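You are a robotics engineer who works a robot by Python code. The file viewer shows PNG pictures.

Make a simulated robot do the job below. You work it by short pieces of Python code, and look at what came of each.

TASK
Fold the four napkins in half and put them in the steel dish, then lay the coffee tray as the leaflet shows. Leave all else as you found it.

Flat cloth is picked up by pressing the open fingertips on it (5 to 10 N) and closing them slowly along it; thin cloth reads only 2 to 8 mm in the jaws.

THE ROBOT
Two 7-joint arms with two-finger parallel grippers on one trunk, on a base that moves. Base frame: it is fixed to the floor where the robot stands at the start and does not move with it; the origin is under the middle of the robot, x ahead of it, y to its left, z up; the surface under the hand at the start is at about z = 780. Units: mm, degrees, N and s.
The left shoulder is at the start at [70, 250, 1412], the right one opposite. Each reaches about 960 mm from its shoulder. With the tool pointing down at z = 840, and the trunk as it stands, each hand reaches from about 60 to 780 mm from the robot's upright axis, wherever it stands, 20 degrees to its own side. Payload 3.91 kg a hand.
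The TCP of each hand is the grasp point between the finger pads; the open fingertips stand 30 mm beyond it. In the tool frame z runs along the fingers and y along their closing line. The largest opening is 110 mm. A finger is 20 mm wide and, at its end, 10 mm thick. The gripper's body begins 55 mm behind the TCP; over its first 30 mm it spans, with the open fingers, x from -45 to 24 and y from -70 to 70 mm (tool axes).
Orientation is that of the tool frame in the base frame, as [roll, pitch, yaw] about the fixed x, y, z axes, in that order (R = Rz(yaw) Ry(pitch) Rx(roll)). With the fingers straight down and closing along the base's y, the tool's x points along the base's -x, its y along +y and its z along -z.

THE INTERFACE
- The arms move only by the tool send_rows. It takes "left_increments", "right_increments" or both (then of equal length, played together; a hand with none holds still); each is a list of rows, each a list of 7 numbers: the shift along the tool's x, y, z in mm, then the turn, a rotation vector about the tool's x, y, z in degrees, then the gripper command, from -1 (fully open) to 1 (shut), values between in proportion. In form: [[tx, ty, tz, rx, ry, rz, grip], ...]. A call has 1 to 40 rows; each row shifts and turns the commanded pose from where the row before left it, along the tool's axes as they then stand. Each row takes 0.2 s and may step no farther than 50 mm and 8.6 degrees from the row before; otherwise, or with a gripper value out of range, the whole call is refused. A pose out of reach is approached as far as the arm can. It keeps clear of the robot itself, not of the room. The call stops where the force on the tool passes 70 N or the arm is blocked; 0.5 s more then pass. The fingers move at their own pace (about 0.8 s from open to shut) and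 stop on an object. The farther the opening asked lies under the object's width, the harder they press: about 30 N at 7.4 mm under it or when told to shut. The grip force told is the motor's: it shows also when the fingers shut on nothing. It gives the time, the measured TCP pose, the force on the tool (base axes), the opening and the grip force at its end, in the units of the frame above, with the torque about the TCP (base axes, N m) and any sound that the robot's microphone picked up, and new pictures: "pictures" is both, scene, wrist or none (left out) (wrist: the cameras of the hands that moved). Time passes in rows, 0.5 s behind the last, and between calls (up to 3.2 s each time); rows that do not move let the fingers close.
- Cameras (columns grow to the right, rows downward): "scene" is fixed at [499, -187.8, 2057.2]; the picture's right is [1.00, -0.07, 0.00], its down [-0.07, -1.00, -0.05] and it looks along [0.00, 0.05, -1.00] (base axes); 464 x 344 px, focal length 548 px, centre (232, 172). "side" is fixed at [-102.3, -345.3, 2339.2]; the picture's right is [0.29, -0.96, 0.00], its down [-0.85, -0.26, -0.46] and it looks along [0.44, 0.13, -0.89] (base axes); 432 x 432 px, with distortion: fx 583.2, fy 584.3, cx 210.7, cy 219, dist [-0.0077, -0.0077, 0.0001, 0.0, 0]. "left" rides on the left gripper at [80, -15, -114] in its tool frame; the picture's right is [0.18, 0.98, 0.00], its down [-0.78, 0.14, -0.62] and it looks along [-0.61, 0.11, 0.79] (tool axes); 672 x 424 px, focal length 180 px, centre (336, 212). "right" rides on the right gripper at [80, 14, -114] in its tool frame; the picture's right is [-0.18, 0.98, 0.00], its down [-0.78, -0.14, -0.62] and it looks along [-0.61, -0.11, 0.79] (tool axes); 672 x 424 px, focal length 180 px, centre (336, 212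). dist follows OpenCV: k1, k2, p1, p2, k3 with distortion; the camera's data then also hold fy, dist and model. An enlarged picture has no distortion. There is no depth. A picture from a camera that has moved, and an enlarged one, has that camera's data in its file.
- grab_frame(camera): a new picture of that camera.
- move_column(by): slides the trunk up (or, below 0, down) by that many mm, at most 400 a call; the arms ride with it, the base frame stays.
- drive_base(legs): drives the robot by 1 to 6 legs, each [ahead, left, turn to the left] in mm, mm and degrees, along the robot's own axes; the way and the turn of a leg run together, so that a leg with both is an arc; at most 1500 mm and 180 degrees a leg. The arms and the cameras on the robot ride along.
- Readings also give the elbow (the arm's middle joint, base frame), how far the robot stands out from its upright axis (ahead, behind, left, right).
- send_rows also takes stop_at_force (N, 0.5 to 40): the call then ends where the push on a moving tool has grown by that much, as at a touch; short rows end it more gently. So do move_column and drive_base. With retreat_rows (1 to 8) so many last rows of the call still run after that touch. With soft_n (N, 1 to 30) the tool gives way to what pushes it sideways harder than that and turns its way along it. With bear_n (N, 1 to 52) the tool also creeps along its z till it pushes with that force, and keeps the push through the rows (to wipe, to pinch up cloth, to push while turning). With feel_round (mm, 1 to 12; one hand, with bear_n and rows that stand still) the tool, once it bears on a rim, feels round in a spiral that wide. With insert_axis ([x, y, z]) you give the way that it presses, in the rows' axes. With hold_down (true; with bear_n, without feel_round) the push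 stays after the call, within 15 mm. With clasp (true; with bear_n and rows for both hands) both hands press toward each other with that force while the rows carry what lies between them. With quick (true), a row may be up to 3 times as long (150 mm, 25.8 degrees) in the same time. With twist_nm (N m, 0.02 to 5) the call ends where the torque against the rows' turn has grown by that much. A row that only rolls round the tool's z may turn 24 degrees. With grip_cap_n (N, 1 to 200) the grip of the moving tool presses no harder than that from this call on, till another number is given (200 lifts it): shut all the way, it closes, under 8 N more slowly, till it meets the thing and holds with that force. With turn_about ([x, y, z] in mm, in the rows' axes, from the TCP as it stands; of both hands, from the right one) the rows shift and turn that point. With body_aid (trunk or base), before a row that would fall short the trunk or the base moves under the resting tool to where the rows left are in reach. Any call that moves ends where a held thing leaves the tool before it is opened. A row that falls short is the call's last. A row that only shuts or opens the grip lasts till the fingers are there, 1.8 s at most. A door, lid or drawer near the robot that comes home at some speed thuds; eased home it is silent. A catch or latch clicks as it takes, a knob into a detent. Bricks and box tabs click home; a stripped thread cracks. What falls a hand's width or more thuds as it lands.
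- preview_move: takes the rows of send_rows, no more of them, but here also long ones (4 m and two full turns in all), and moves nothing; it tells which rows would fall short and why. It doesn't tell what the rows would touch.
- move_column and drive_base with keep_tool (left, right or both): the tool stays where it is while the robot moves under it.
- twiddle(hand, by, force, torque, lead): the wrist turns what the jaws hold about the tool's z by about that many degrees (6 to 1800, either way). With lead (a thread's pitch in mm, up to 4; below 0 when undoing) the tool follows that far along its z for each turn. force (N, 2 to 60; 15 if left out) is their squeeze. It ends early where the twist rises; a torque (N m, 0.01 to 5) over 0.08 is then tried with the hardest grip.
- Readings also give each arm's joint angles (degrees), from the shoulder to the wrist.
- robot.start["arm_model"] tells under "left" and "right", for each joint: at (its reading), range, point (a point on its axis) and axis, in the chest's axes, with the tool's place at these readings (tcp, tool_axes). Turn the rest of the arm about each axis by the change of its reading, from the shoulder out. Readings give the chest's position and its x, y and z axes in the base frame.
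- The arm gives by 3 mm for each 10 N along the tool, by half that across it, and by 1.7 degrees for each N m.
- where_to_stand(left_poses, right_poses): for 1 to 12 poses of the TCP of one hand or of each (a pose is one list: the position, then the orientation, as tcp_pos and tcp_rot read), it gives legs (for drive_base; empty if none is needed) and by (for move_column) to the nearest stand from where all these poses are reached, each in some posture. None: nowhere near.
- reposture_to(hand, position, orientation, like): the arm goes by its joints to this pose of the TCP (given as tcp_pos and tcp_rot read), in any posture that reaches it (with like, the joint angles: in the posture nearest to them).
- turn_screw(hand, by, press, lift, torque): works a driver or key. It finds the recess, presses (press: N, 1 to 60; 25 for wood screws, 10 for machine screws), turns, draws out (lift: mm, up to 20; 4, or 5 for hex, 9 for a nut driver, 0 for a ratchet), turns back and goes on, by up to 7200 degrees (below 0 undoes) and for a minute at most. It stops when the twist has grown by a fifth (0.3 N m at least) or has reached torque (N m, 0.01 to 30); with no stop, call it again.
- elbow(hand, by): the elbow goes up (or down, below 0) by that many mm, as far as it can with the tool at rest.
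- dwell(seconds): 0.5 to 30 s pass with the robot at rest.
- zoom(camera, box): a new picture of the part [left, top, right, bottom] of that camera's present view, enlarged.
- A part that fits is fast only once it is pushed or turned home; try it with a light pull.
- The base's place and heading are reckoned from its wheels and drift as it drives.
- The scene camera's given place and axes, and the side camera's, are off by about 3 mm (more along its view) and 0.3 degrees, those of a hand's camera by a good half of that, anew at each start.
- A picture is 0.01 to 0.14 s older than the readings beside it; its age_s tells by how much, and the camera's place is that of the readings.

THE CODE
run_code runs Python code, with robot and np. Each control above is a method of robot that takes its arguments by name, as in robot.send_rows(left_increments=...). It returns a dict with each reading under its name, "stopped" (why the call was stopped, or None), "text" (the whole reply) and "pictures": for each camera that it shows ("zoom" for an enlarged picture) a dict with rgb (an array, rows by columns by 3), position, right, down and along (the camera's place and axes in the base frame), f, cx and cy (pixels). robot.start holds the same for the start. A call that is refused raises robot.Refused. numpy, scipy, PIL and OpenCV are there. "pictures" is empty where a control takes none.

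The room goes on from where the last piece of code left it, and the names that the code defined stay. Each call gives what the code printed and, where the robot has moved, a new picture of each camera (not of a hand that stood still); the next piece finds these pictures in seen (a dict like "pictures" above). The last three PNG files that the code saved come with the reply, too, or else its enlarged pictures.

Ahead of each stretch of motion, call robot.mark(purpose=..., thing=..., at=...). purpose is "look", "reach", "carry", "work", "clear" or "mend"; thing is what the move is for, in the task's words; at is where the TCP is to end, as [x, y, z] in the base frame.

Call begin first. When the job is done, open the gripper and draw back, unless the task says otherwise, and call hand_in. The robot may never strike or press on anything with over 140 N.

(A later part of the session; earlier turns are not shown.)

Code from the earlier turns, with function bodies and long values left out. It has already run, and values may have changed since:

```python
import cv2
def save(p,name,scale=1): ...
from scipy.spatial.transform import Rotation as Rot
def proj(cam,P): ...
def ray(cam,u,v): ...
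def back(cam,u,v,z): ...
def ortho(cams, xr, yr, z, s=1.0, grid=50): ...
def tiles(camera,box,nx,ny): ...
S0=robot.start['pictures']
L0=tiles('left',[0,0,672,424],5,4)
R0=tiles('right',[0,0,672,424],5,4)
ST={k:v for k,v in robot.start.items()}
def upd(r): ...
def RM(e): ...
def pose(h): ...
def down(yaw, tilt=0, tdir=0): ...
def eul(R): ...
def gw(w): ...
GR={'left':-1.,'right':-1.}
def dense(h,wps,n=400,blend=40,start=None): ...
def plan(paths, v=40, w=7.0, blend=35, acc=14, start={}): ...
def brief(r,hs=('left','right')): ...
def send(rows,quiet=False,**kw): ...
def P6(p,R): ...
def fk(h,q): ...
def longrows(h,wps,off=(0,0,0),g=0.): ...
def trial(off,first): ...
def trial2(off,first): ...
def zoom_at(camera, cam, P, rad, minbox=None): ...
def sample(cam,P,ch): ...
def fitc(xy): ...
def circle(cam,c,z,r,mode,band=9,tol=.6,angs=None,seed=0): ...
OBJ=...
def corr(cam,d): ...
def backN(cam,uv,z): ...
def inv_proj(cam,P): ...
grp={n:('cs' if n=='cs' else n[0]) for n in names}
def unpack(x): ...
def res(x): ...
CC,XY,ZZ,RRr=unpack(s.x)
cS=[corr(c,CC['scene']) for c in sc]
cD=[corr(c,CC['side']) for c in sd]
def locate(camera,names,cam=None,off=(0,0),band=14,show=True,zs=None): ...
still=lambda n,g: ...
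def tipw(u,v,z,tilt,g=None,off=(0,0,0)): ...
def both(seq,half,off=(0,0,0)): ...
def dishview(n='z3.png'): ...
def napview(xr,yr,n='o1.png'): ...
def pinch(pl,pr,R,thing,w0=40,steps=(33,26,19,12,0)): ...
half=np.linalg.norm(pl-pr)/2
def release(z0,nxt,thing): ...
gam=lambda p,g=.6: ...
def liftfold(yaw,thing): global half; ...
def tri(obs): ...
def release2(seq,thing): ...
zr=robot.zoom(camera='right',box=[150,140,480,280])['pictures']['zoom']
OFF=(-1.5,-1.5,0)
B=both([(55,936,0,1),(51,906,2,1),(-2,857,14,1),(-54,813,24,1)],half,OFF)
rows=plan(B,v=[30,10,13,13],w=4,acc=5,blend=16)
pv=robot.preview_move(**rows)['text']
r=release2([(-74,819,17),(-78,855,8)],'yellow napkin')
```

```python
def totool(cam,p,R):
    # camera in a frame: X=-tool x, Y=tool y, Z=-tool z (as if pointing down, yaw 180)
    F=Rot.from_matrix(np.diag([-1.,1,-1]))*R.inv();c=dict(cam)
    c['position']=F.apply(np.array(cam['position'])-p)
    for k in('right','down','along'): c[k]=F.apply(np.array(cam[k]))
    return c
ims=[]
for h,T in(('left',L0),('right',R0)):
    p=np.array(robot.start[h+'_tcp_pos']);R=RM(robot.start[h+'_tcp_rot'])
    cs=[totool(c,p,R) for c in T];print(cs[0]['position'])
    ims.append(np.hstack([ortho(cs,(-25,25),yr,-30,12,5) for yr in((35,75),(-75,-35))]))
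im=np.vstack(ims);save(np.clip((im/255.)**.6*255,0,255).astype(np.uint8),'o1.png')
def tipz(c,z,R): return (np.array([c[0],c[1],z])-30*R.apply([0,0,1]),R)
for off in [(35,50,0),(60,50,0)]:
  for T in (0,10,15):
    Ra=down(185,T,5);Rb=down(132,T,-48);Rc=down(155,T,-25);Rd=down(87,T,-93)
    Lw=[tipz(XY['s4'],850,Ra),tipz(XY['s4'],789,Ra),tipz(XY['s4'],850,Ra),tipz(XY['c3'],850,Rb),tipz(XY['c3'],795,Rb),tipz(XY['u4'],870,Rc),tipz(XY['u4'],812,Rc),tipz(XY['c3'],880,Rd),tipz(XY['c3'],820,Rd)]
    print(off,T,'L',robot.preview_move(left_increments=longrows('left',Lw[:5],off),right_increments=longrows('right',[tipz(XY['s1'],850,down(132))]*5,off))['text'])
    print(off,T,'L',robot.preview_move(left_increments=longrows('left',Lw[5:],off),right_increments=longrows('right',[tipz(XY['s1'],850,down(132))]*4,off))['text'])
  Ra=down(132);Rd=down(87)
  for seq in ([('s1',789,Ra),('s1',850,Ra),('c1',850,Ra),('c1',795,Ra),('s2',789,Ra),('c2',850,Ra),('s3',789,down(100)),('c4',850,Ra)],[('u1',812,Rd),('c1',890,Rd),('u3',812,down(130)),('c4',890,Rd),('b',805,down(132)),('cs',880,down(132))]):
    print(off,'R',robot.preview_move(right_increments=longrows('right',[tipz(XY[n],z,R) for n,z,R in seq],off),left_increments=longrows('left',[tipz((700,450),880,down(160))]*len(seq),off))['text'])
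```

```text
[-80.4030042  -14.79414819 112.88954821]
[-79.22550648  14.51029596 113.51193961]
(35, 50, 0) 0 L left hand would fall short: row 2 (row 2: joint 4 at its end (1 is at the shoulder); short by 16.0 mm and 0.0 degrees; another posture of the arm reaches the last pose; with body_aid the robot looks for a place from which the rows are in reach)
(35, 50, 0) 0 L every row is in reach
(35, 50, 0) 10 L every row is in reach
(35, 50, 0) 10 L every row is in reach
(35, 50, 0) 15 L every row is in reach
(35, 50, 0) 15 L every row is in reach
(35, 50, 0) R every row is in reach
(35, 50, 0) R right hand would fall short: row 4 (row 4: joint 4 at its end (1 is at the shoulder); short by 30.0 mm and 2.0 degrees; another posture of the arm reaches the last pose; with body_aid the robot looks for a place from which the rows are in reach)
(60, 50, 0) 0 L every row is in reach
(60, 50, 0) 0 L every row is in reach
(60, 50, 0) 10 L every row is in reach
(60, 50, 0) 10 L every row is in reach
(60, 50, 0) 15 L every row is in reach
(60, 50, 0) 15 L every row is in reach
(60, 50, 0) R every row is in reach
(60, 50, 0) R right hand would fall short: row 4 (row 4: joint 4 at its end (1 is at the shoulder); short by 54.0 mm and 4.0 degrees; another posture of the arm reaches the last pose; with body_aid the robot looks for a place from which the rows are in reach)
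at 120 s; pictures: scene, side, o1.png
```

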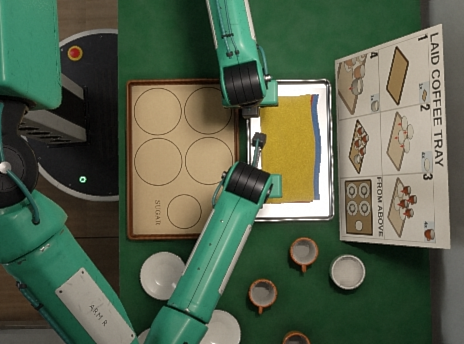

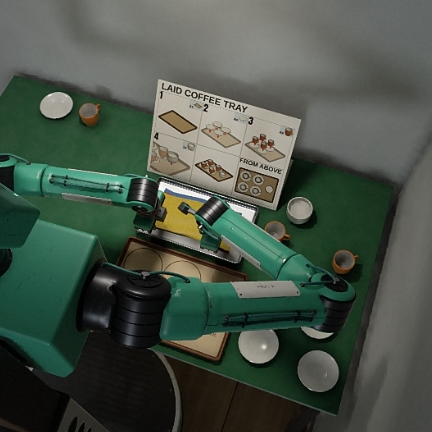

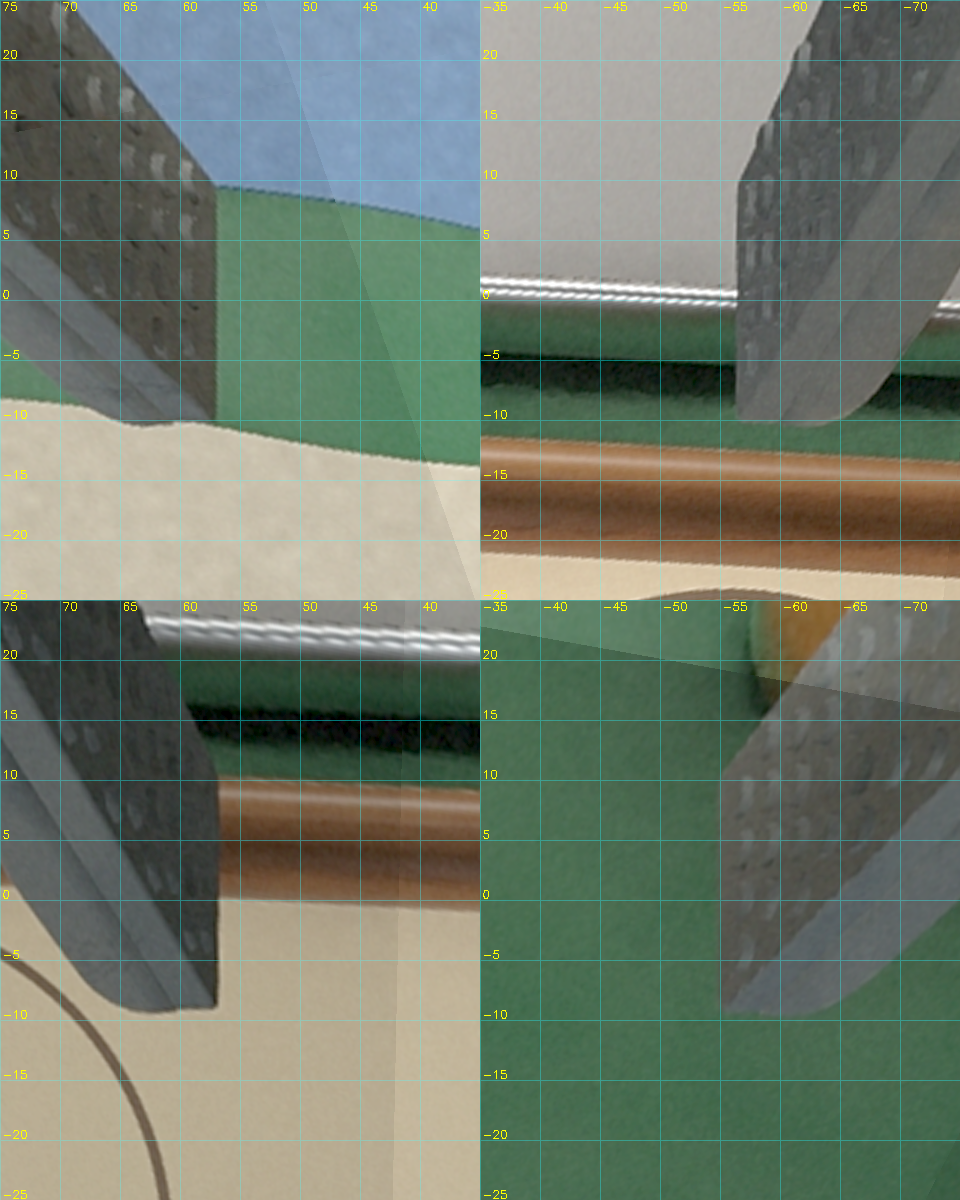

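```python
def camR(c):
    M=np.array([c['right'],c['down'],c['along']]).T;return Rot.from_matrix(M)
MOUNT={}
for h in('left','right'):
    p=np.array(robot.start[h+'_tcp_pos']);R=RM(robot.start[h+'_tcp_rot']);c=S0[h]
    MOUNT[h]=(R.inv().apply(np.array(c['position'])-p),R.inv()*camR(c))
FY={'left':.3,'right':.9};FX={'left':.3,'right':-.7}
def toolfromcam(h,c):
    R=camR(c)*MOUNT[h][1].inv();return np.array(c['position'])-R.apply(MOUNT[h][0]),R
for h in('left','right'):
    c=robot.grab_frame(camera=h)['pictures'][h];p,R=toolfromcam(h,c);print(h,(p-pose(h)[0]).round(2),np.degrees((pose(h)[1].inv()*R).as_rotvec()).round(2))
off=(10,60,0)
for T in (13,15):
    Ra=down(185,T,5);Rb=down(132,T,-48);Rc=down(155,T,-25);Rd=down(87,T,-93)
    Lw=[tipz(XY['s4'],850,Ra),tipz(XY['s4'],789,Ra),tipz(XY['s4'],850,Ra),tipz(XY['c3'],850,Rb),tipz(XY['c3'],795,Rb),tipz(XY['u4'],870,Rc),tipz(XY['u4'],812,Rc),tipz(XY['c3'],880,Rd),tipz(XY['c3'],820,Rd)]
    print(off,T,'L',robot.preview_move(left_increments=longrows('left',Lw[:5],off),right_increments=longrows('right',[tipz(XY['s1'],850,down(132))]*5,off))['text'])
    print(off,T,'L',robot.preview_move(left_increments=longrows('left',Lw[5:],off),right_increments=longrows('right',[tipz(XY['s1'],850,down(132))]*4,off))['text'])
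Ra=down(132);Rd=down(87)
for seq in ([('s1',789,Ra),('s1',850,Ra),('c1',850,Ra),('c1',795,Ra),('s2',789,Ra),('c2',850,Ra),('s3',789,down(100)),('c4',850,Ra)],[('u1',812,Rd),('c1',890,Rd),('u3',812,down(130)),('c4',890,Rd),('b',805,down(132)),('cs',880,down(132))]):
    print(off,'R',robot.preview_move(right_increments=longrows('right',[tipz(XY[n],z,R) for n,z,R in seq],off),left_increments=longrows('left',[tipz((700,450),880,down(160))]*len(seq),off))['text'])
ims=[]
for n in('u1','u2','u3','u4'):
    c=XY[n];zz=corr(zoom_at('side',S0['side'],(*c,830),60),CC['side']) if n=='u4' else cD
    ims.append(ortho(zz,(c[0]-65,c[0]+65),(c[1]-65,c[1]+65),828,3,0))
    cv2.circle(ims[-1],(195,195),3,(0,255,0),-1)
save(np.hstack(ims),'o1.png')
```

```text
left [-0.4  -1.17  0.13] [ 0.07 -0.12  0.05]
right [-0.04  0.35  0.36] [ 0.1  -0.15  0.02]
(10, 60, 0) 13 L every row is in reach
(10, 60, 0) 13 L every row is in reach
(10, 60, 0) 15 L every row is in reach
(10, 60, 0) 15 L every row is in reach
(10, 60, 0) R every row is in reach
(10, 60, 0) R every row is in reach
at 120 s; pictures: scene, side, o1.png
```

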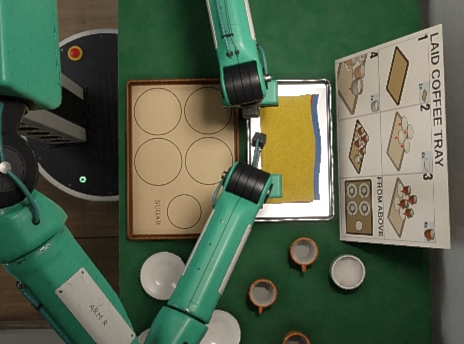

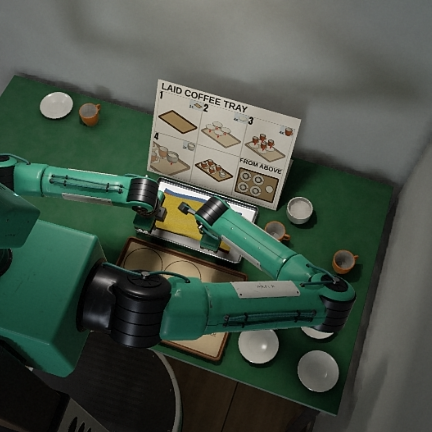

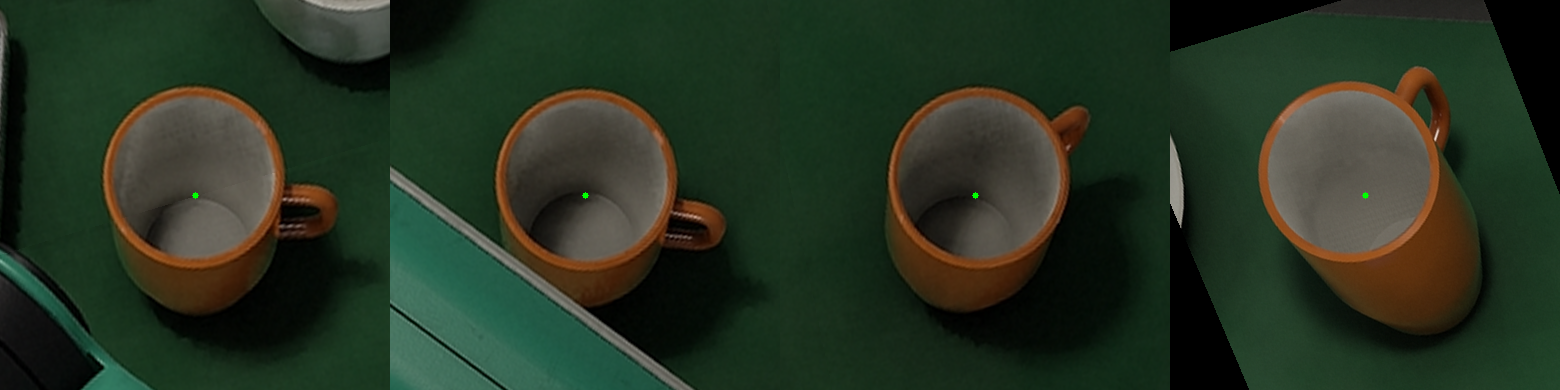

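```python
robot.mark(purpose='reach',thing='saucer',at=[331,-349,819])
r=upd(robot.drive_base(legs=[[10,60,0]]));brief(r)
hd=lambda a:np.array([np.cos(np.radians(a)),np.sin(np.radians(a))])
RL=down(185,13,5);RS=down(132)
lw=[tipz((740,300),862,down(150,10,5))+(-1,),tipz(XY['s4']-30*hd(5),818,RL)+(-1,)]
rw=[tipz((430,-275),856,down(118))+(-1,),tipz(XY['s1']+28*hd(-48),818,RS)+(-1,)]
rows=plan({'left':lw,'right':rw},v=40,blend=80)
pv=robot.preview_move(**rows)['text'];print(len(rows['left_increments']),pv);assert pv=='every row is in reach'
r=send(rows,quiet=True);print(ST['stands out'])
def meas(h,n,c=None,z=None,band=8,name=None,rad=None):
    cam=robot.grab_frame(camera=h)['pictures'][h];g=grp[n];c=XY[n] if c is None else np.array(c);z=ZZ[g] if z is None else z;r_=rad or RRr[g]
    z_=zoom_at(h,cam,(*c,z),r_+16)
    cc,rr,pts=circle(z_,c,z,r_,OBJ[n][3],band=band,tol=.35)
    C=np.array(z_['position']);P=C+(np.r_[cc,z]-C)*r_/rr
    p,R=toolfromcam(h,z_);t=R.inv().apply(P-p)-[FX[h],FY[h],0]
    print(h,n,'centre',P.round(1),'r at z',round(rr,2),'n',len(pts),'in tool',t.round(2))
    if name:
        o=ortho(z_,(c[0]-80,c[0]+80),(c[1]-80,c[1]+80),z,5,0)
        for q in pts: cv2.circle(o,(int((c[1]+80-q[1])*5),int((c[0]+80-q[0])*5)),2,(0,0,255),-1)
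        save(o,name)
    return P,t
Ps1,ts1=meas('right','s1',name='z1.png');Ps4,ts4=meas('left','s4',c=XY['s4']+[3,-8],band=12,name='z2.png')
dishview()
```

```text
t 121.3 stopped None base [113.8, 177.1, -0.1] chest z 1341
 left [567.7, 71.0, 884.1] [171.7, 0.1, 86.8] F [-0.1, 0.4, 0.8] M [-0.05, -0.01, -0.02] w 20.3 gf 0.1 elbow [479.0, 441.2, 1077.1] q [48.4, 4.6, -84.4, 90.7, 40.2, -90.0, -9.9]
 right [559.2, -108.9, 884.6] [172.2, 0.0, 87.1] F [-0.5, -0.2, -0.2] M [0.02, -0.07, 0.0] w 19.9 gf 0.0 elbow [344.1, -404.1, 1191.0] q [47.0, 58.9, -82.8, 116.0, -131.2, 70.2, -24.0]
18 every row is in reach
t 125.4 stopped None base [113.8, 176.9, -0.1] chest z 1342
 left [868.2, 485.1, 846.8] [-179.9, 13.0, -174.9] F [0.6, 0.2, 0.4] M [-0.02, 0.08, -0.02] w 109.2 gf 0.2 elbow [471.0, 571.2, 1109.0] q [49.4, 23.2, -50.0, 49.5, 44.2, -68.1, 22.9]
 right [349.0, -368.8, 848.7] [-179.9, -0.3, 132.1] F [-0.3, 0.4, 0.1] M [-0.05, -0.05, -0.01] w 110.0 gf 0.1 elbow [171.9, -472.1, 1349.9] q [33.4, 94.3, -94.0, 113.7, -120.5, 34.9, -96.8]
[790.0, 290.0, 480.0, 720.0]
right s1 centre [ 325.8 -350.7  796. ] r at z 52.57 n 120 in tool [29.27 -6.06 52.83]
left s4 centre [906.1 477.1 800.9] r at z 54.18 n 109 in tool [-25.55 -11.44  53.3 ]
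at 125 s; pictures: scene, right, left, side, z1.png, z2.png, z3.png
```

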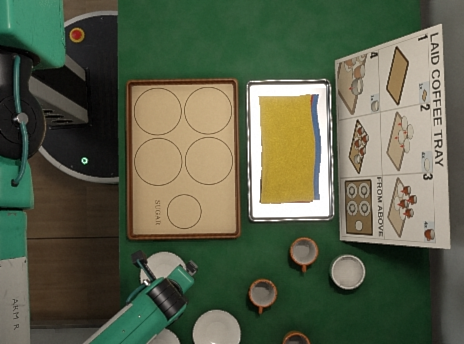

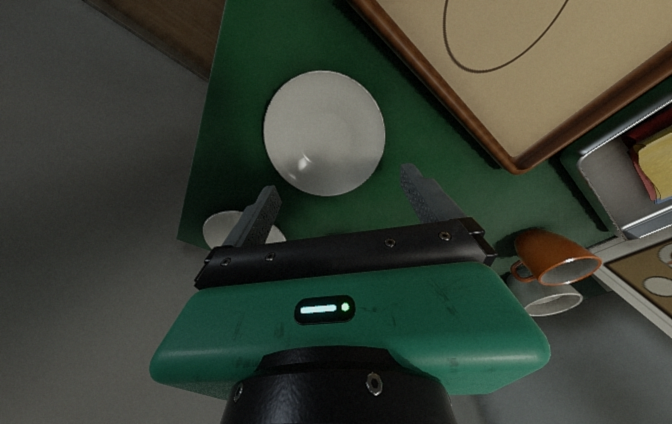

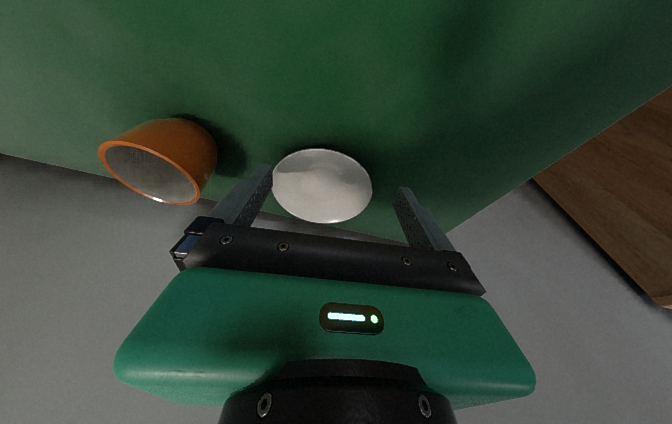

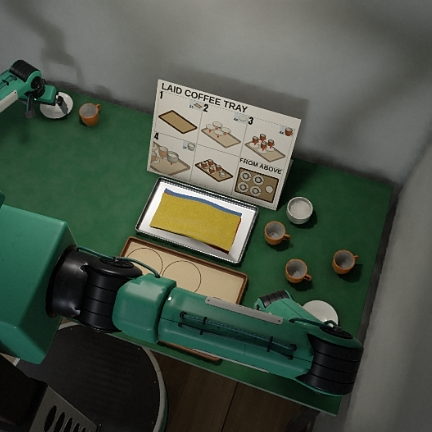

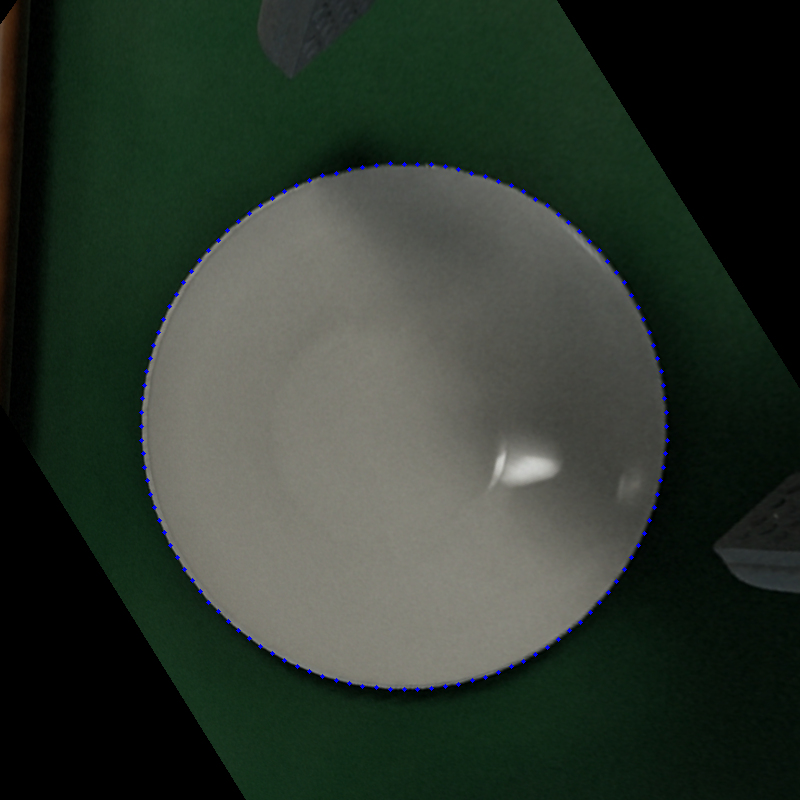

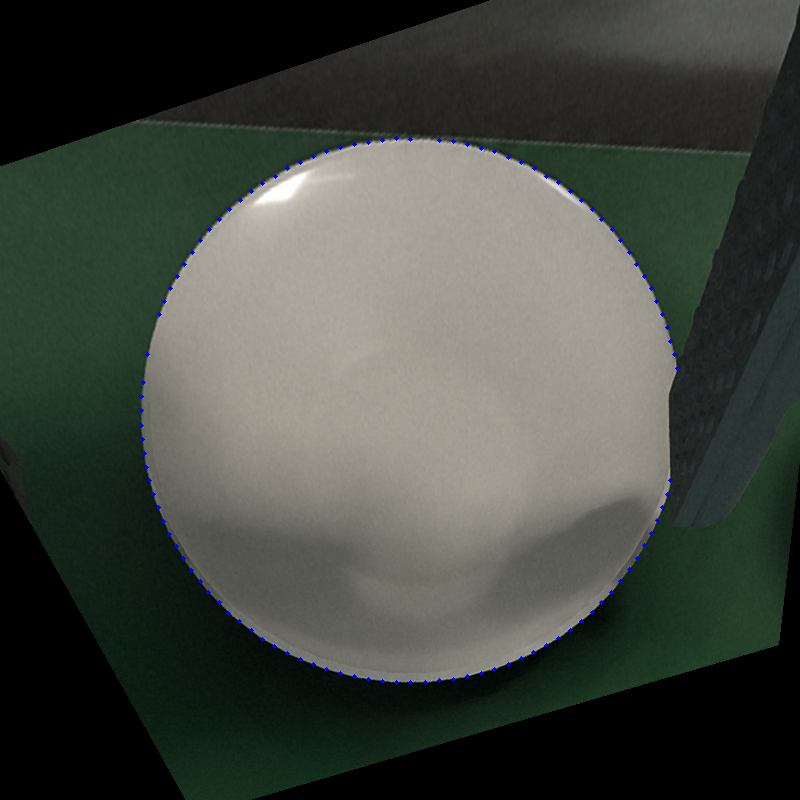

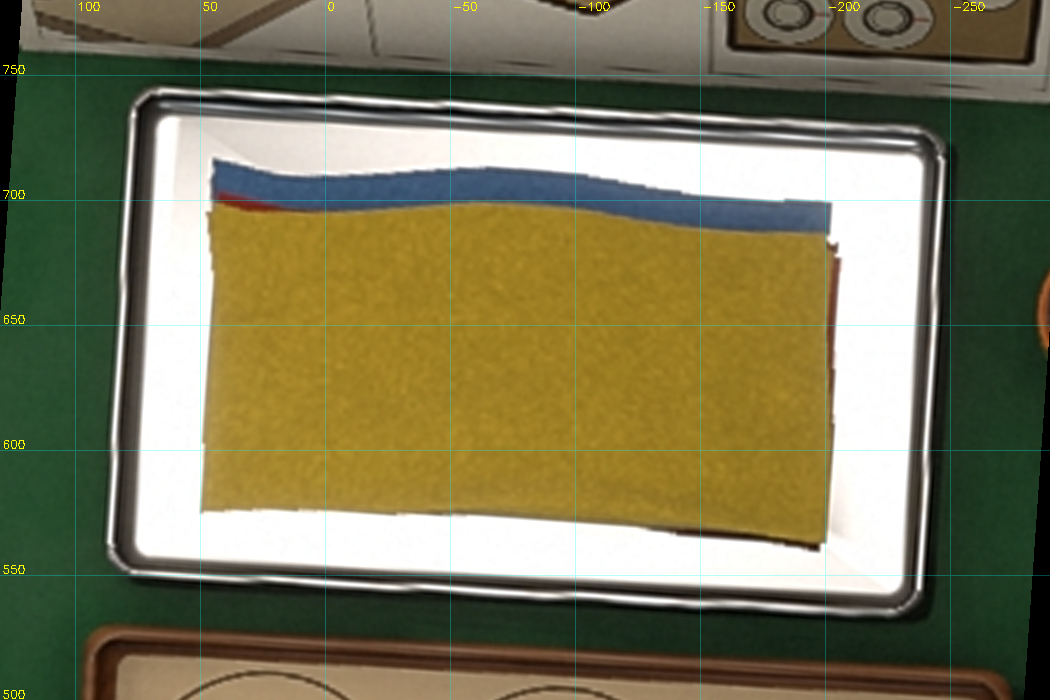

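```python
def rel(h,pts,**kw):
    # waypoints given as shifts in the present tool frame
    p,R=pose(h);return plan({h:[(p+R.apply(np.array(t,float)),R) for t in pts]},**kw)
rows=rel('right',[(0,ts1[1],14),(1,ts1[1],ts1[2]-21)],v=14,acc=6,blend=7)
r=send(rows,quiet=True)
Ps1,ts1=meas('right','s1',c=Ps1[:2],z=Ps1[2],name='z1.png')
```

```text
t 126.7 stopped None base [113.8, 176.9, -0.1] chest z 1342
 right [344.3, -372.2, 816.8] [-179.9, -0.3, 132.1] F [-0.3, 0.1, 0.1] M [-0.02, -0.05, 0.0] w 110.0 gf 0.1 elbow [185.1, -472.1, 1327.9] q [31.5, 90.7, -95.3, 109.5, -122.9, 31.9, -94.8]
right s1 centre [ 325.9 -350.8  795.9] r at z 53.94 n 120 in tool [28.49 -0.5  21.16]
at 127 s; pictures: scene, right, side, z1.png
```

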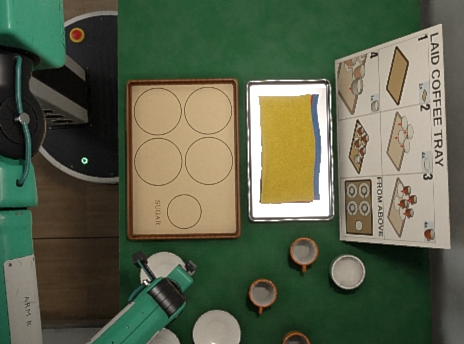

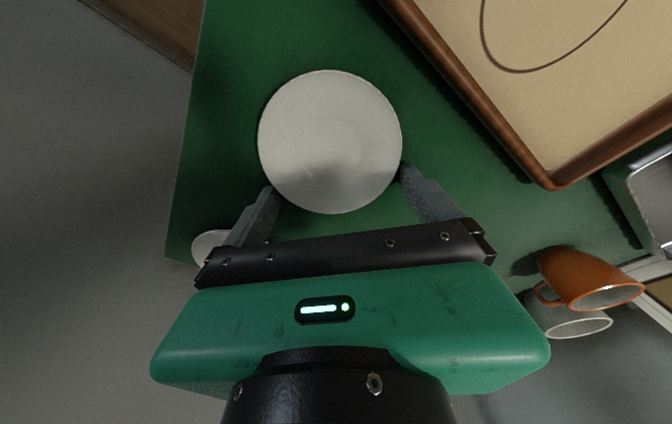

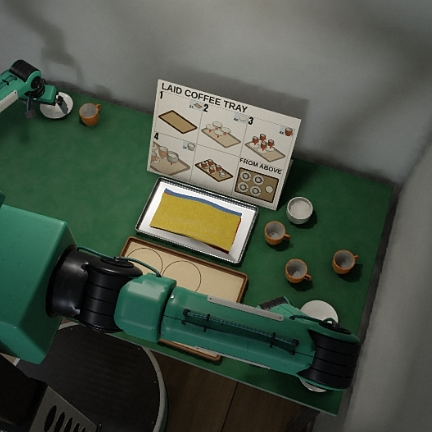

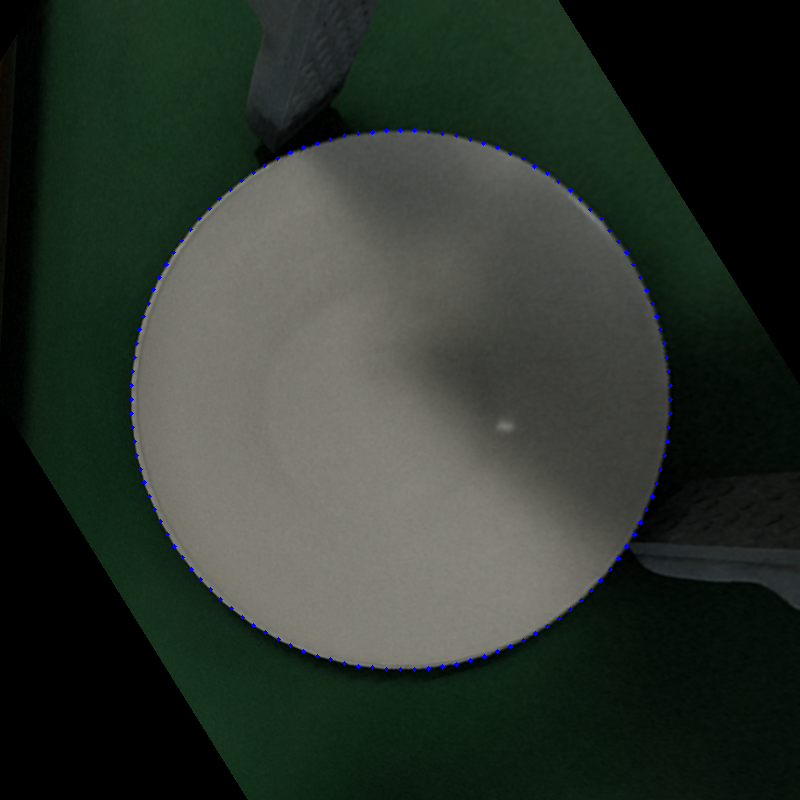

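```python
rows=rel('right',[(8,ts1[1],0),(ts1[0],ts1[1],0)],v=7,acc=4,blend=4)
r=send(rows,quiet=True,stop_at_force=6)
Ps1b,ts1b=meas('right','s1',c=Ps1[:2],z=Ps1[2],name='z1.png')
if not r['stopped'] and abs(ts1b[0])<4:
    r=send({'right_increments':still(1,1.)},quiet=True,grip_cap_n=15)
    Ps1c,ts1c=meas('right','s1',c=Ps1[:2],z=Ps1[2],name='z2.png')
```

```text
t 128.3 stopped None base [113.8, 176.9, -0.1] chest z 1342
 right [324.5, -350.9, 816.8] [-179.9, -0.3, 132.1] F [-0.3, 0.2, 0.1] M [-0.02, -0.05, -0.01] w 110.0 gf 0.1 elbow [183.1, -472.1, 1329.1] q [30.0, 90.9, -96.5, 113.2, -131.0, 31.9, -86.5]
right s1 centre [ 326.  -350.8  795.7] r at z 53.91 n 109 in tool [-0.53  0.14 21.28]
t 128.8 stopped None base [113.8, 176.9, -0.1] chest z 1342
 right [324.1, -351.8, 816.8] [179.8, -0.1, 132.1] F [0.0, 0.1, 0.0] M [0.02, -0.02, -0.01] w 106.5 gf 14.7 elbow [182.9, -472.0, 1329.9] q [29.8, 91.0, -96.7, 113.2, -131.6, 31.4, -86.1]
right s1 centre [ 325.7 -351.7  796. ] r at z 53.99 n 103 in tool [-0.62  0.13 20.99]
at 129 s; pictures: scene, right, side, z1.png, z2.png
```

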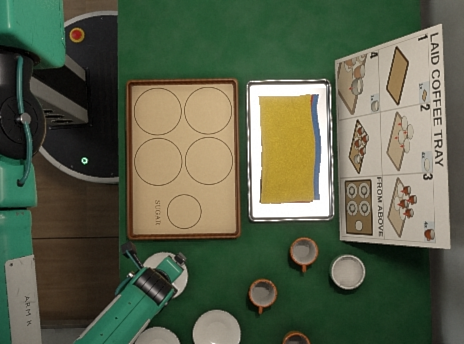

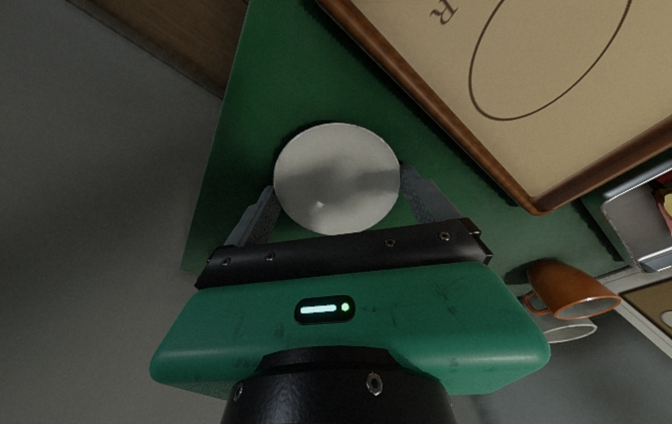

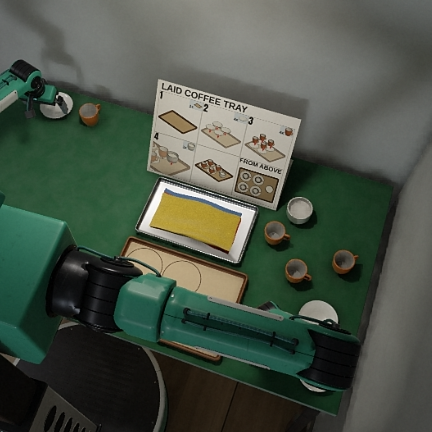

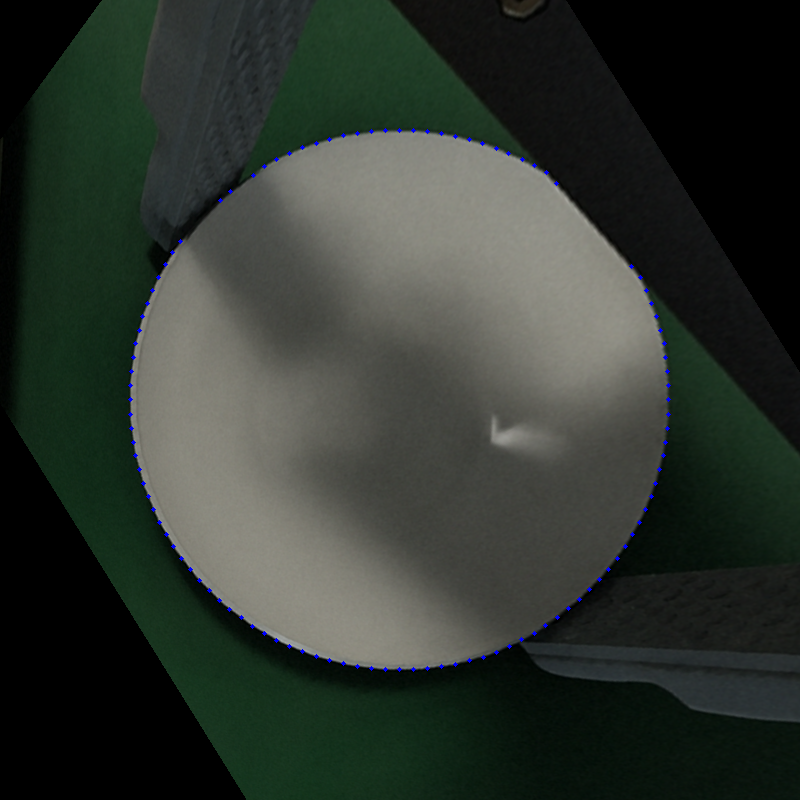

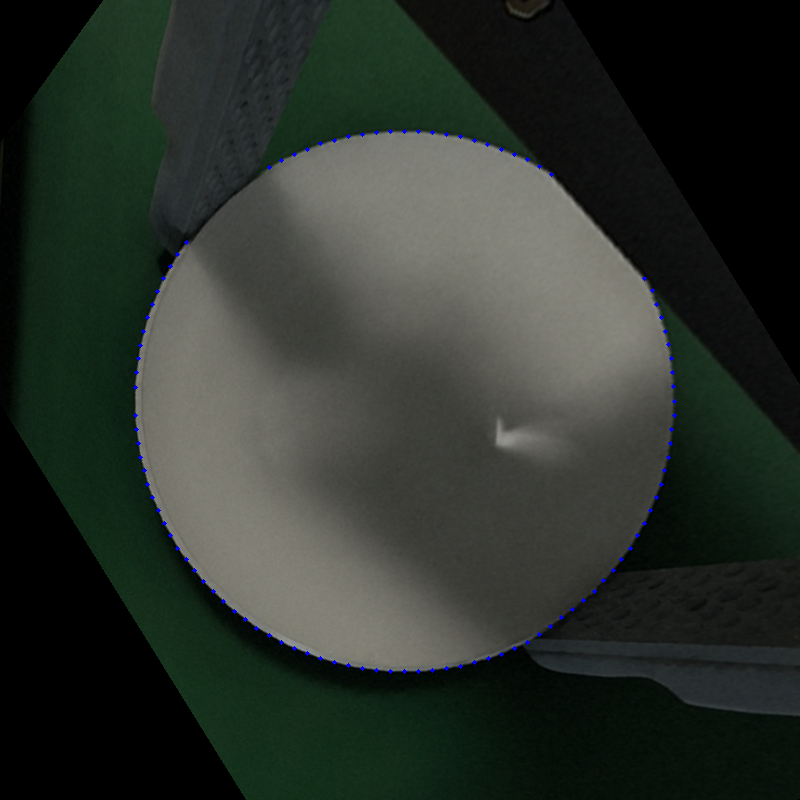

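```python
robot.mark(purpose='carry',thing='saucer',at=[456,25,824])
p,R=pose('right');tgt=XY['c1']+[-1,-2]
rows=plan({'right':[((p[0],p[1],876),RS,1),((*tgt,876),RS,1),((*tgt,846),RS,1)]},v=[18,32,14],acc=7,blend=28)
pv=robot.preview_move(**rows)['text'];print(len(rows['right_increments']),pv);assert pv=='every row is in reach'
r=send(rows,quiet=True,grip_cap_n=15)
p,R=pose('right')
Ph,th=meas('right','s1',c=p[:2],z=p[2]-21,name='z1.png')
Pc,tc=meas('right','c3',name='z2.png')
Pc1,tc1=meas('right','c1',name='z3.png')
```

```text
21 every row is in reach
t 133.3 stopped None base [113.8, 176.9, -0.1] chest z 1341
 right [455.9, 24.2, 844.3] [-179.8, 0.1, 132.1] F [-0.3, 0.0, -0.9] M [-0.01, -0.04, 0.0] w 106.5 gf 14.8 elbow [383.9, -330.9, 1114.8] q [42.3, 43.1, -90.4, 119.8, -137.4, 80.1, -50.9]
right s1 centre [457.7  23.9 823.4] r at z 54.01 n 83 in tool [-0.65  0.06 21.  ]
right c3 centre [335.3  28.3 786.4] r at z 54.33 n 98 in tool [ 84.7  -87.76  58.19]
right c1 centre [452.8  22.3 787.7] r at z 54.75 n 40 in tool [ 1.49 -4.53 56.72]
at 133 s; pictures: scene, right, side, z1.png, z2.png, z3.png
```

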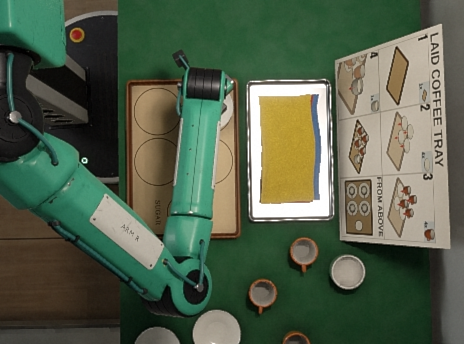

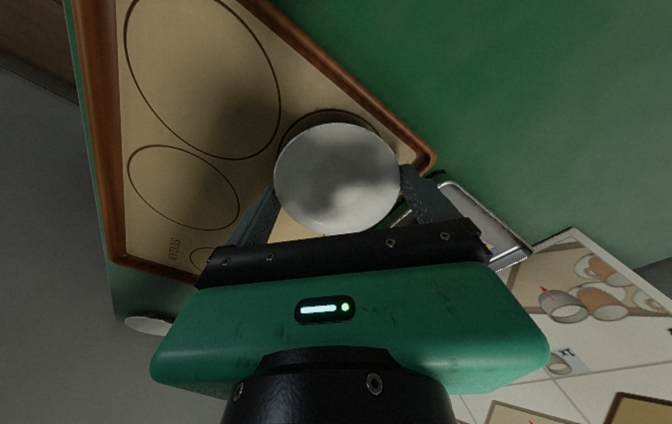

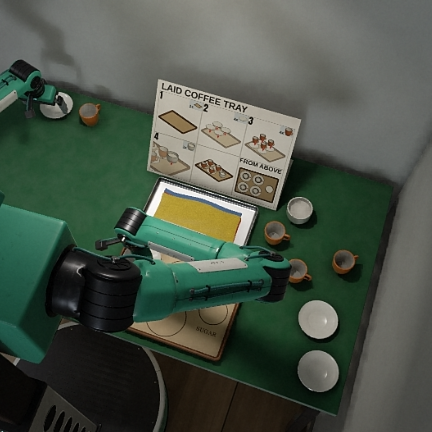

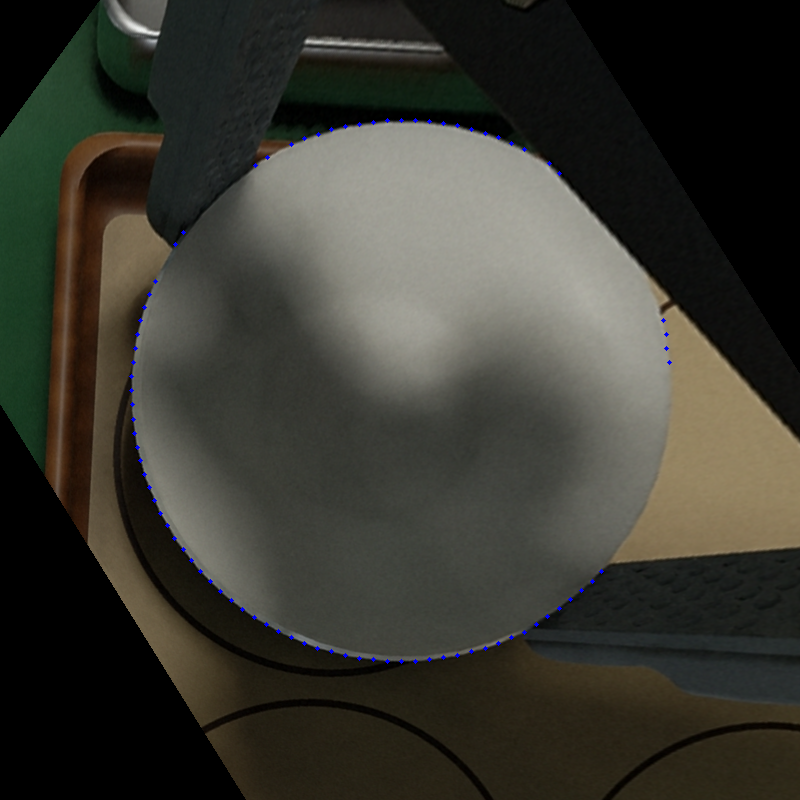

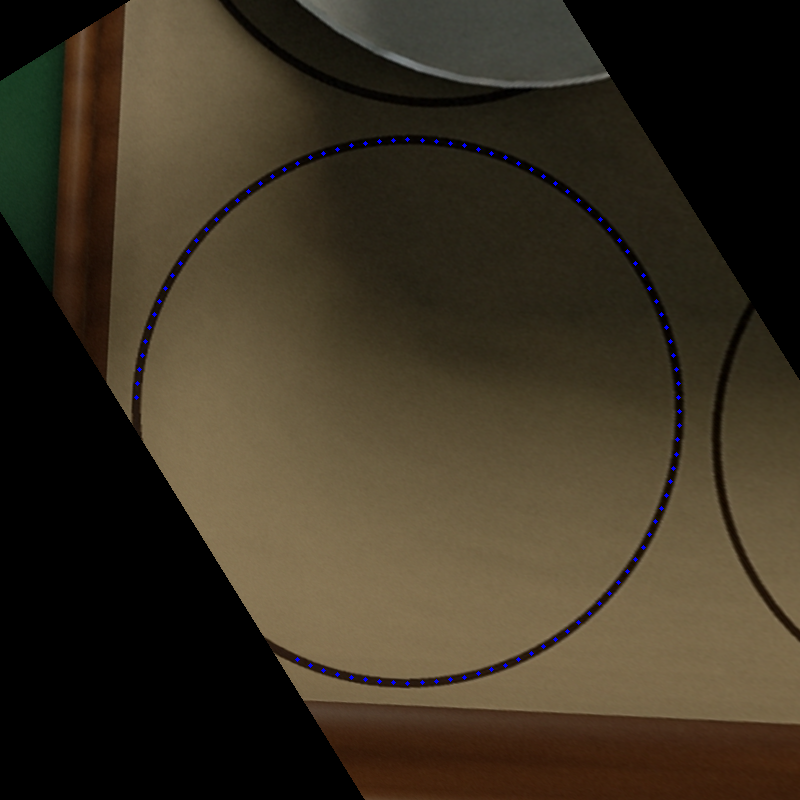

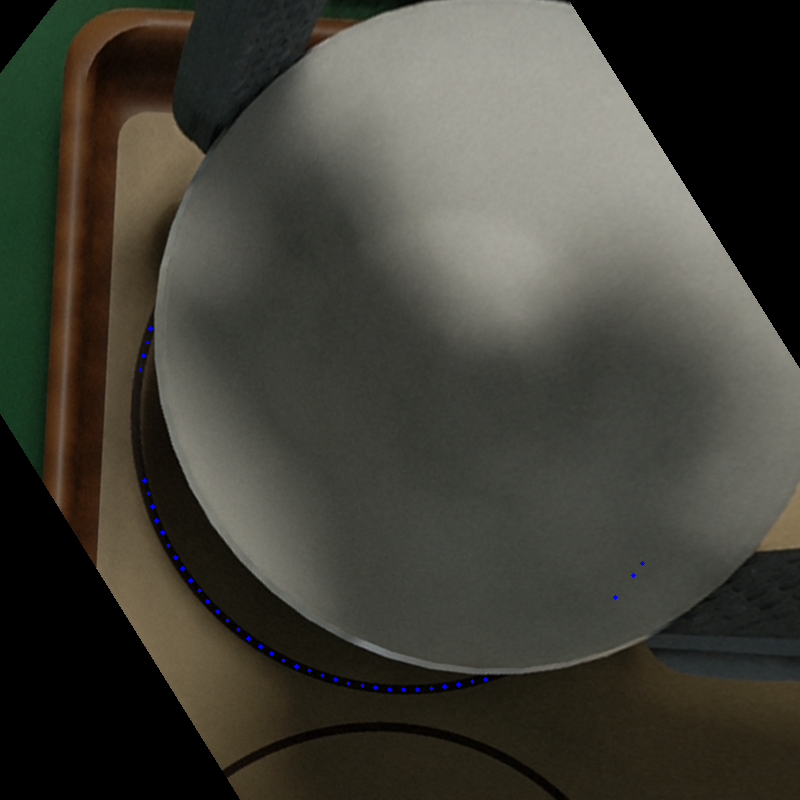

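```python
def setdown(h,dxy,dz,extra=6,f=2.5,cap=15):
    p,R=pose(h);d=np.r_[dxy,0]
    rows=plan({h:[(p+d-[0,0,dz*.55],R,1),(p+d-[0,0,dz-3],R,1),(p+d-[0,0,dz+extra],R,1)]},v=[5,4,1.3],acc=3,blend=3)
    return send(rows,quiet=True,stop_at_force=f,grip_cap_n=cap)
r=setdown('right',np.array([452.7,22.2])-Ph[:2],19.5)
p,R=pose('right');Ph,th=meas('right','s1',c=p[:2],z=p[2]-21,name='z1.png');Pc,tc=meas('right','c3')
```

```text
t 135.7 stopped stopped in row 10 (right hand): the force on the tool changed by as much as was asked; the commanded pose now lies on the row's line, as far along as the tool got base [113.8, 176.9, -0.1] chest z 1341
 right [451.3, 22.0, 823.8] [-179.8, 0.0, 132.1] F [-0.3, 0.1, -0.7] M [-0.01, -0.04, 0.0] w 106.5 gf 14.2 elbow [378.1, -329.0, 1108.1] q [40.7, 42.9, -91.3, 117.7, -139.3, 77.9, -51.2]
right s1 centre [452.8  22.  802.8] r at z 53.96 n 81 in tool [-0.63  0.07 21.08]
right c3 centre [335.2  28.4 786.4] r at z 54.26 n 94 in tool [ 82.98 -82.89  37.58]
at 136 s; pictures: scene, right, side, z1.png
```

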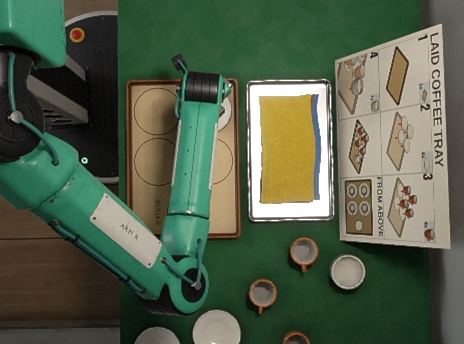

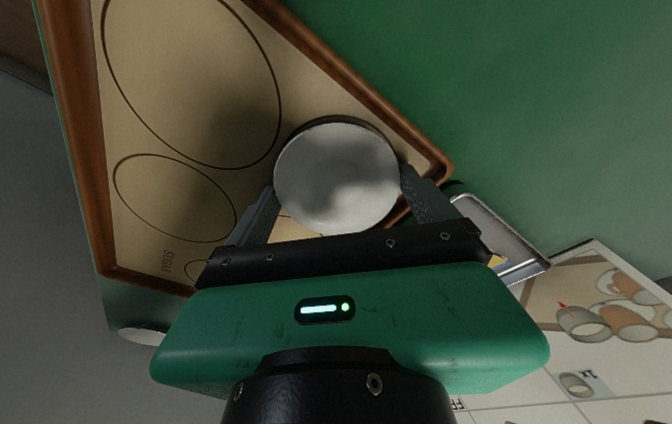

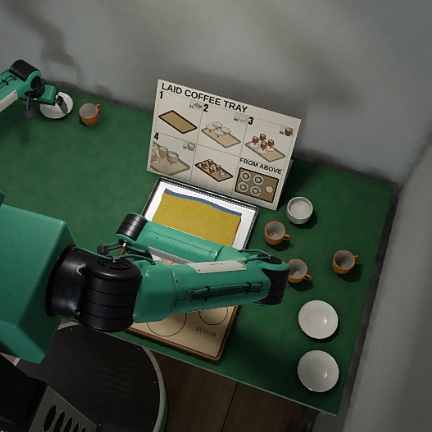

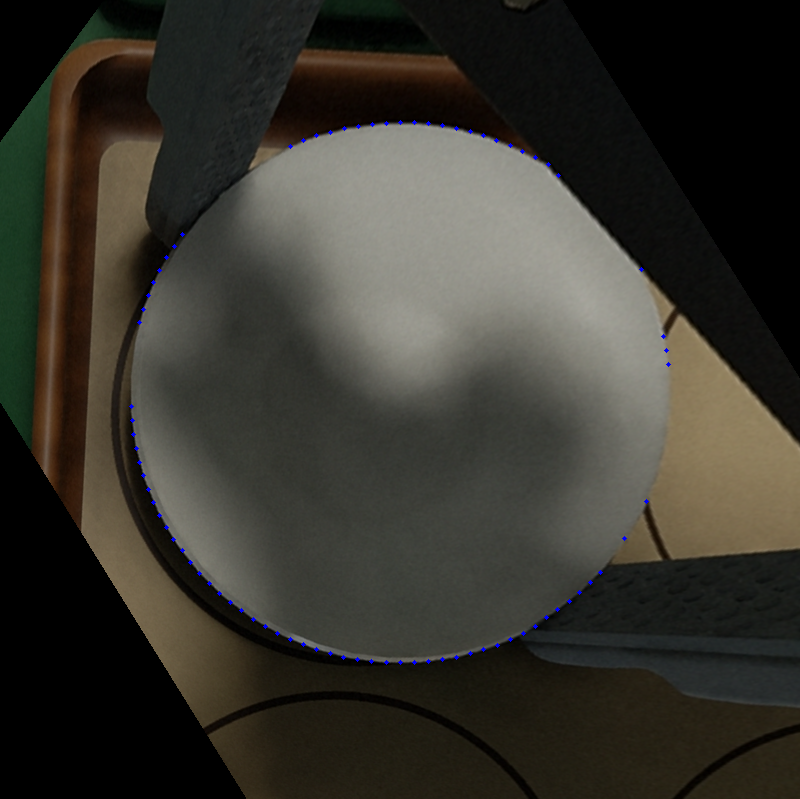

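```python
def letgo(h,thing,up=22,g=-1.):
    p,R=pose(h);robot.mark(purpose='clear',thing=thing,at=(p+[0,0,up]).tolist());GR[h]=g
    rows=plan({h:[(p-R.apply([0,0,up]),R,g)]},v=8,acc=4)
    return send({k:still(1,g)+v_ for k,v_ in rows.items()},quiet=True)
r=letgo('right','saucer')
Pa,_=meas('right','s1',c=(452.8,22),z=802.8)
c=XY['s2']+[-5,-2]
robot.mark(purpose='reach',thing='saucer',at=[*c,817])
rows=plan({'right':[((445,-20,885),RS,-1),((415,-400,885),RS,-1),tipz(c+28*hd(-48),813,RS)+(-1,)]},v=[25,42,25],blend=50)
pv=robot.preview_move(**rows)['text'];print(len(rows['right_increments']),pv);assert pv=='every row is in reach'
r=send(rows,quiet=True);print(ST['stands out'])
Ps,ts=meas('right','s2',c=c,z=796,name='z1.png')
def trayview(n='z3.png',z=804): save(ortho(corr(robot.zoom(camera='scene',box=[115,70,250,250])['pictures']['zoom'],CC['scene']),(245,545),(-290,125),z,2.5,0),n)
trayview()
```

```text
t 137.8 stopped None base [113.8, 176.9, -0.1] chest z 1341
 right [450.8, 21.6, 844.7] [-179.8, 0.0, 132.1] F [-0.2, 0.0, 0.0] M [0.0, -0.03, 0.0] w 110.0 gf 0.0 elbow [381.0, -334.1, 1116.1] q [41.9, 43.7, -90.6, 120.5, -137.8, 80.1, -50.6]
right s1 centre [452.8  21.9 802.6] r at z 53.89 n 89 in tool [-0.57  0.58 42.44]
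19 every row is in reach
t 142.7 stopped None base [113.8, 176.9, -0.1] chest z 1341
 right [453.7, -510.8, 845.0] [-180.0, 0.2, 131.6] F [-0.2, 0.3, -0.1] M [-0.05, -0.04, 0.0] w 110.0 gf 0.0 elbow [203.0, -469.8, 1310.9] q [36.9, 87.2, -84.8, 84.4, -87.4, 41.8, -135.6]
[790.0, 290.0, 480.0, 750.0]
right s2 centre [ 436.9 -490.   795.1] r at z 53.69 n 120 in tool [2.702e+01 1.000e-02 5.008e+01]
at 143 s; pictures: scene, right, side, z1.png, z3.png
```

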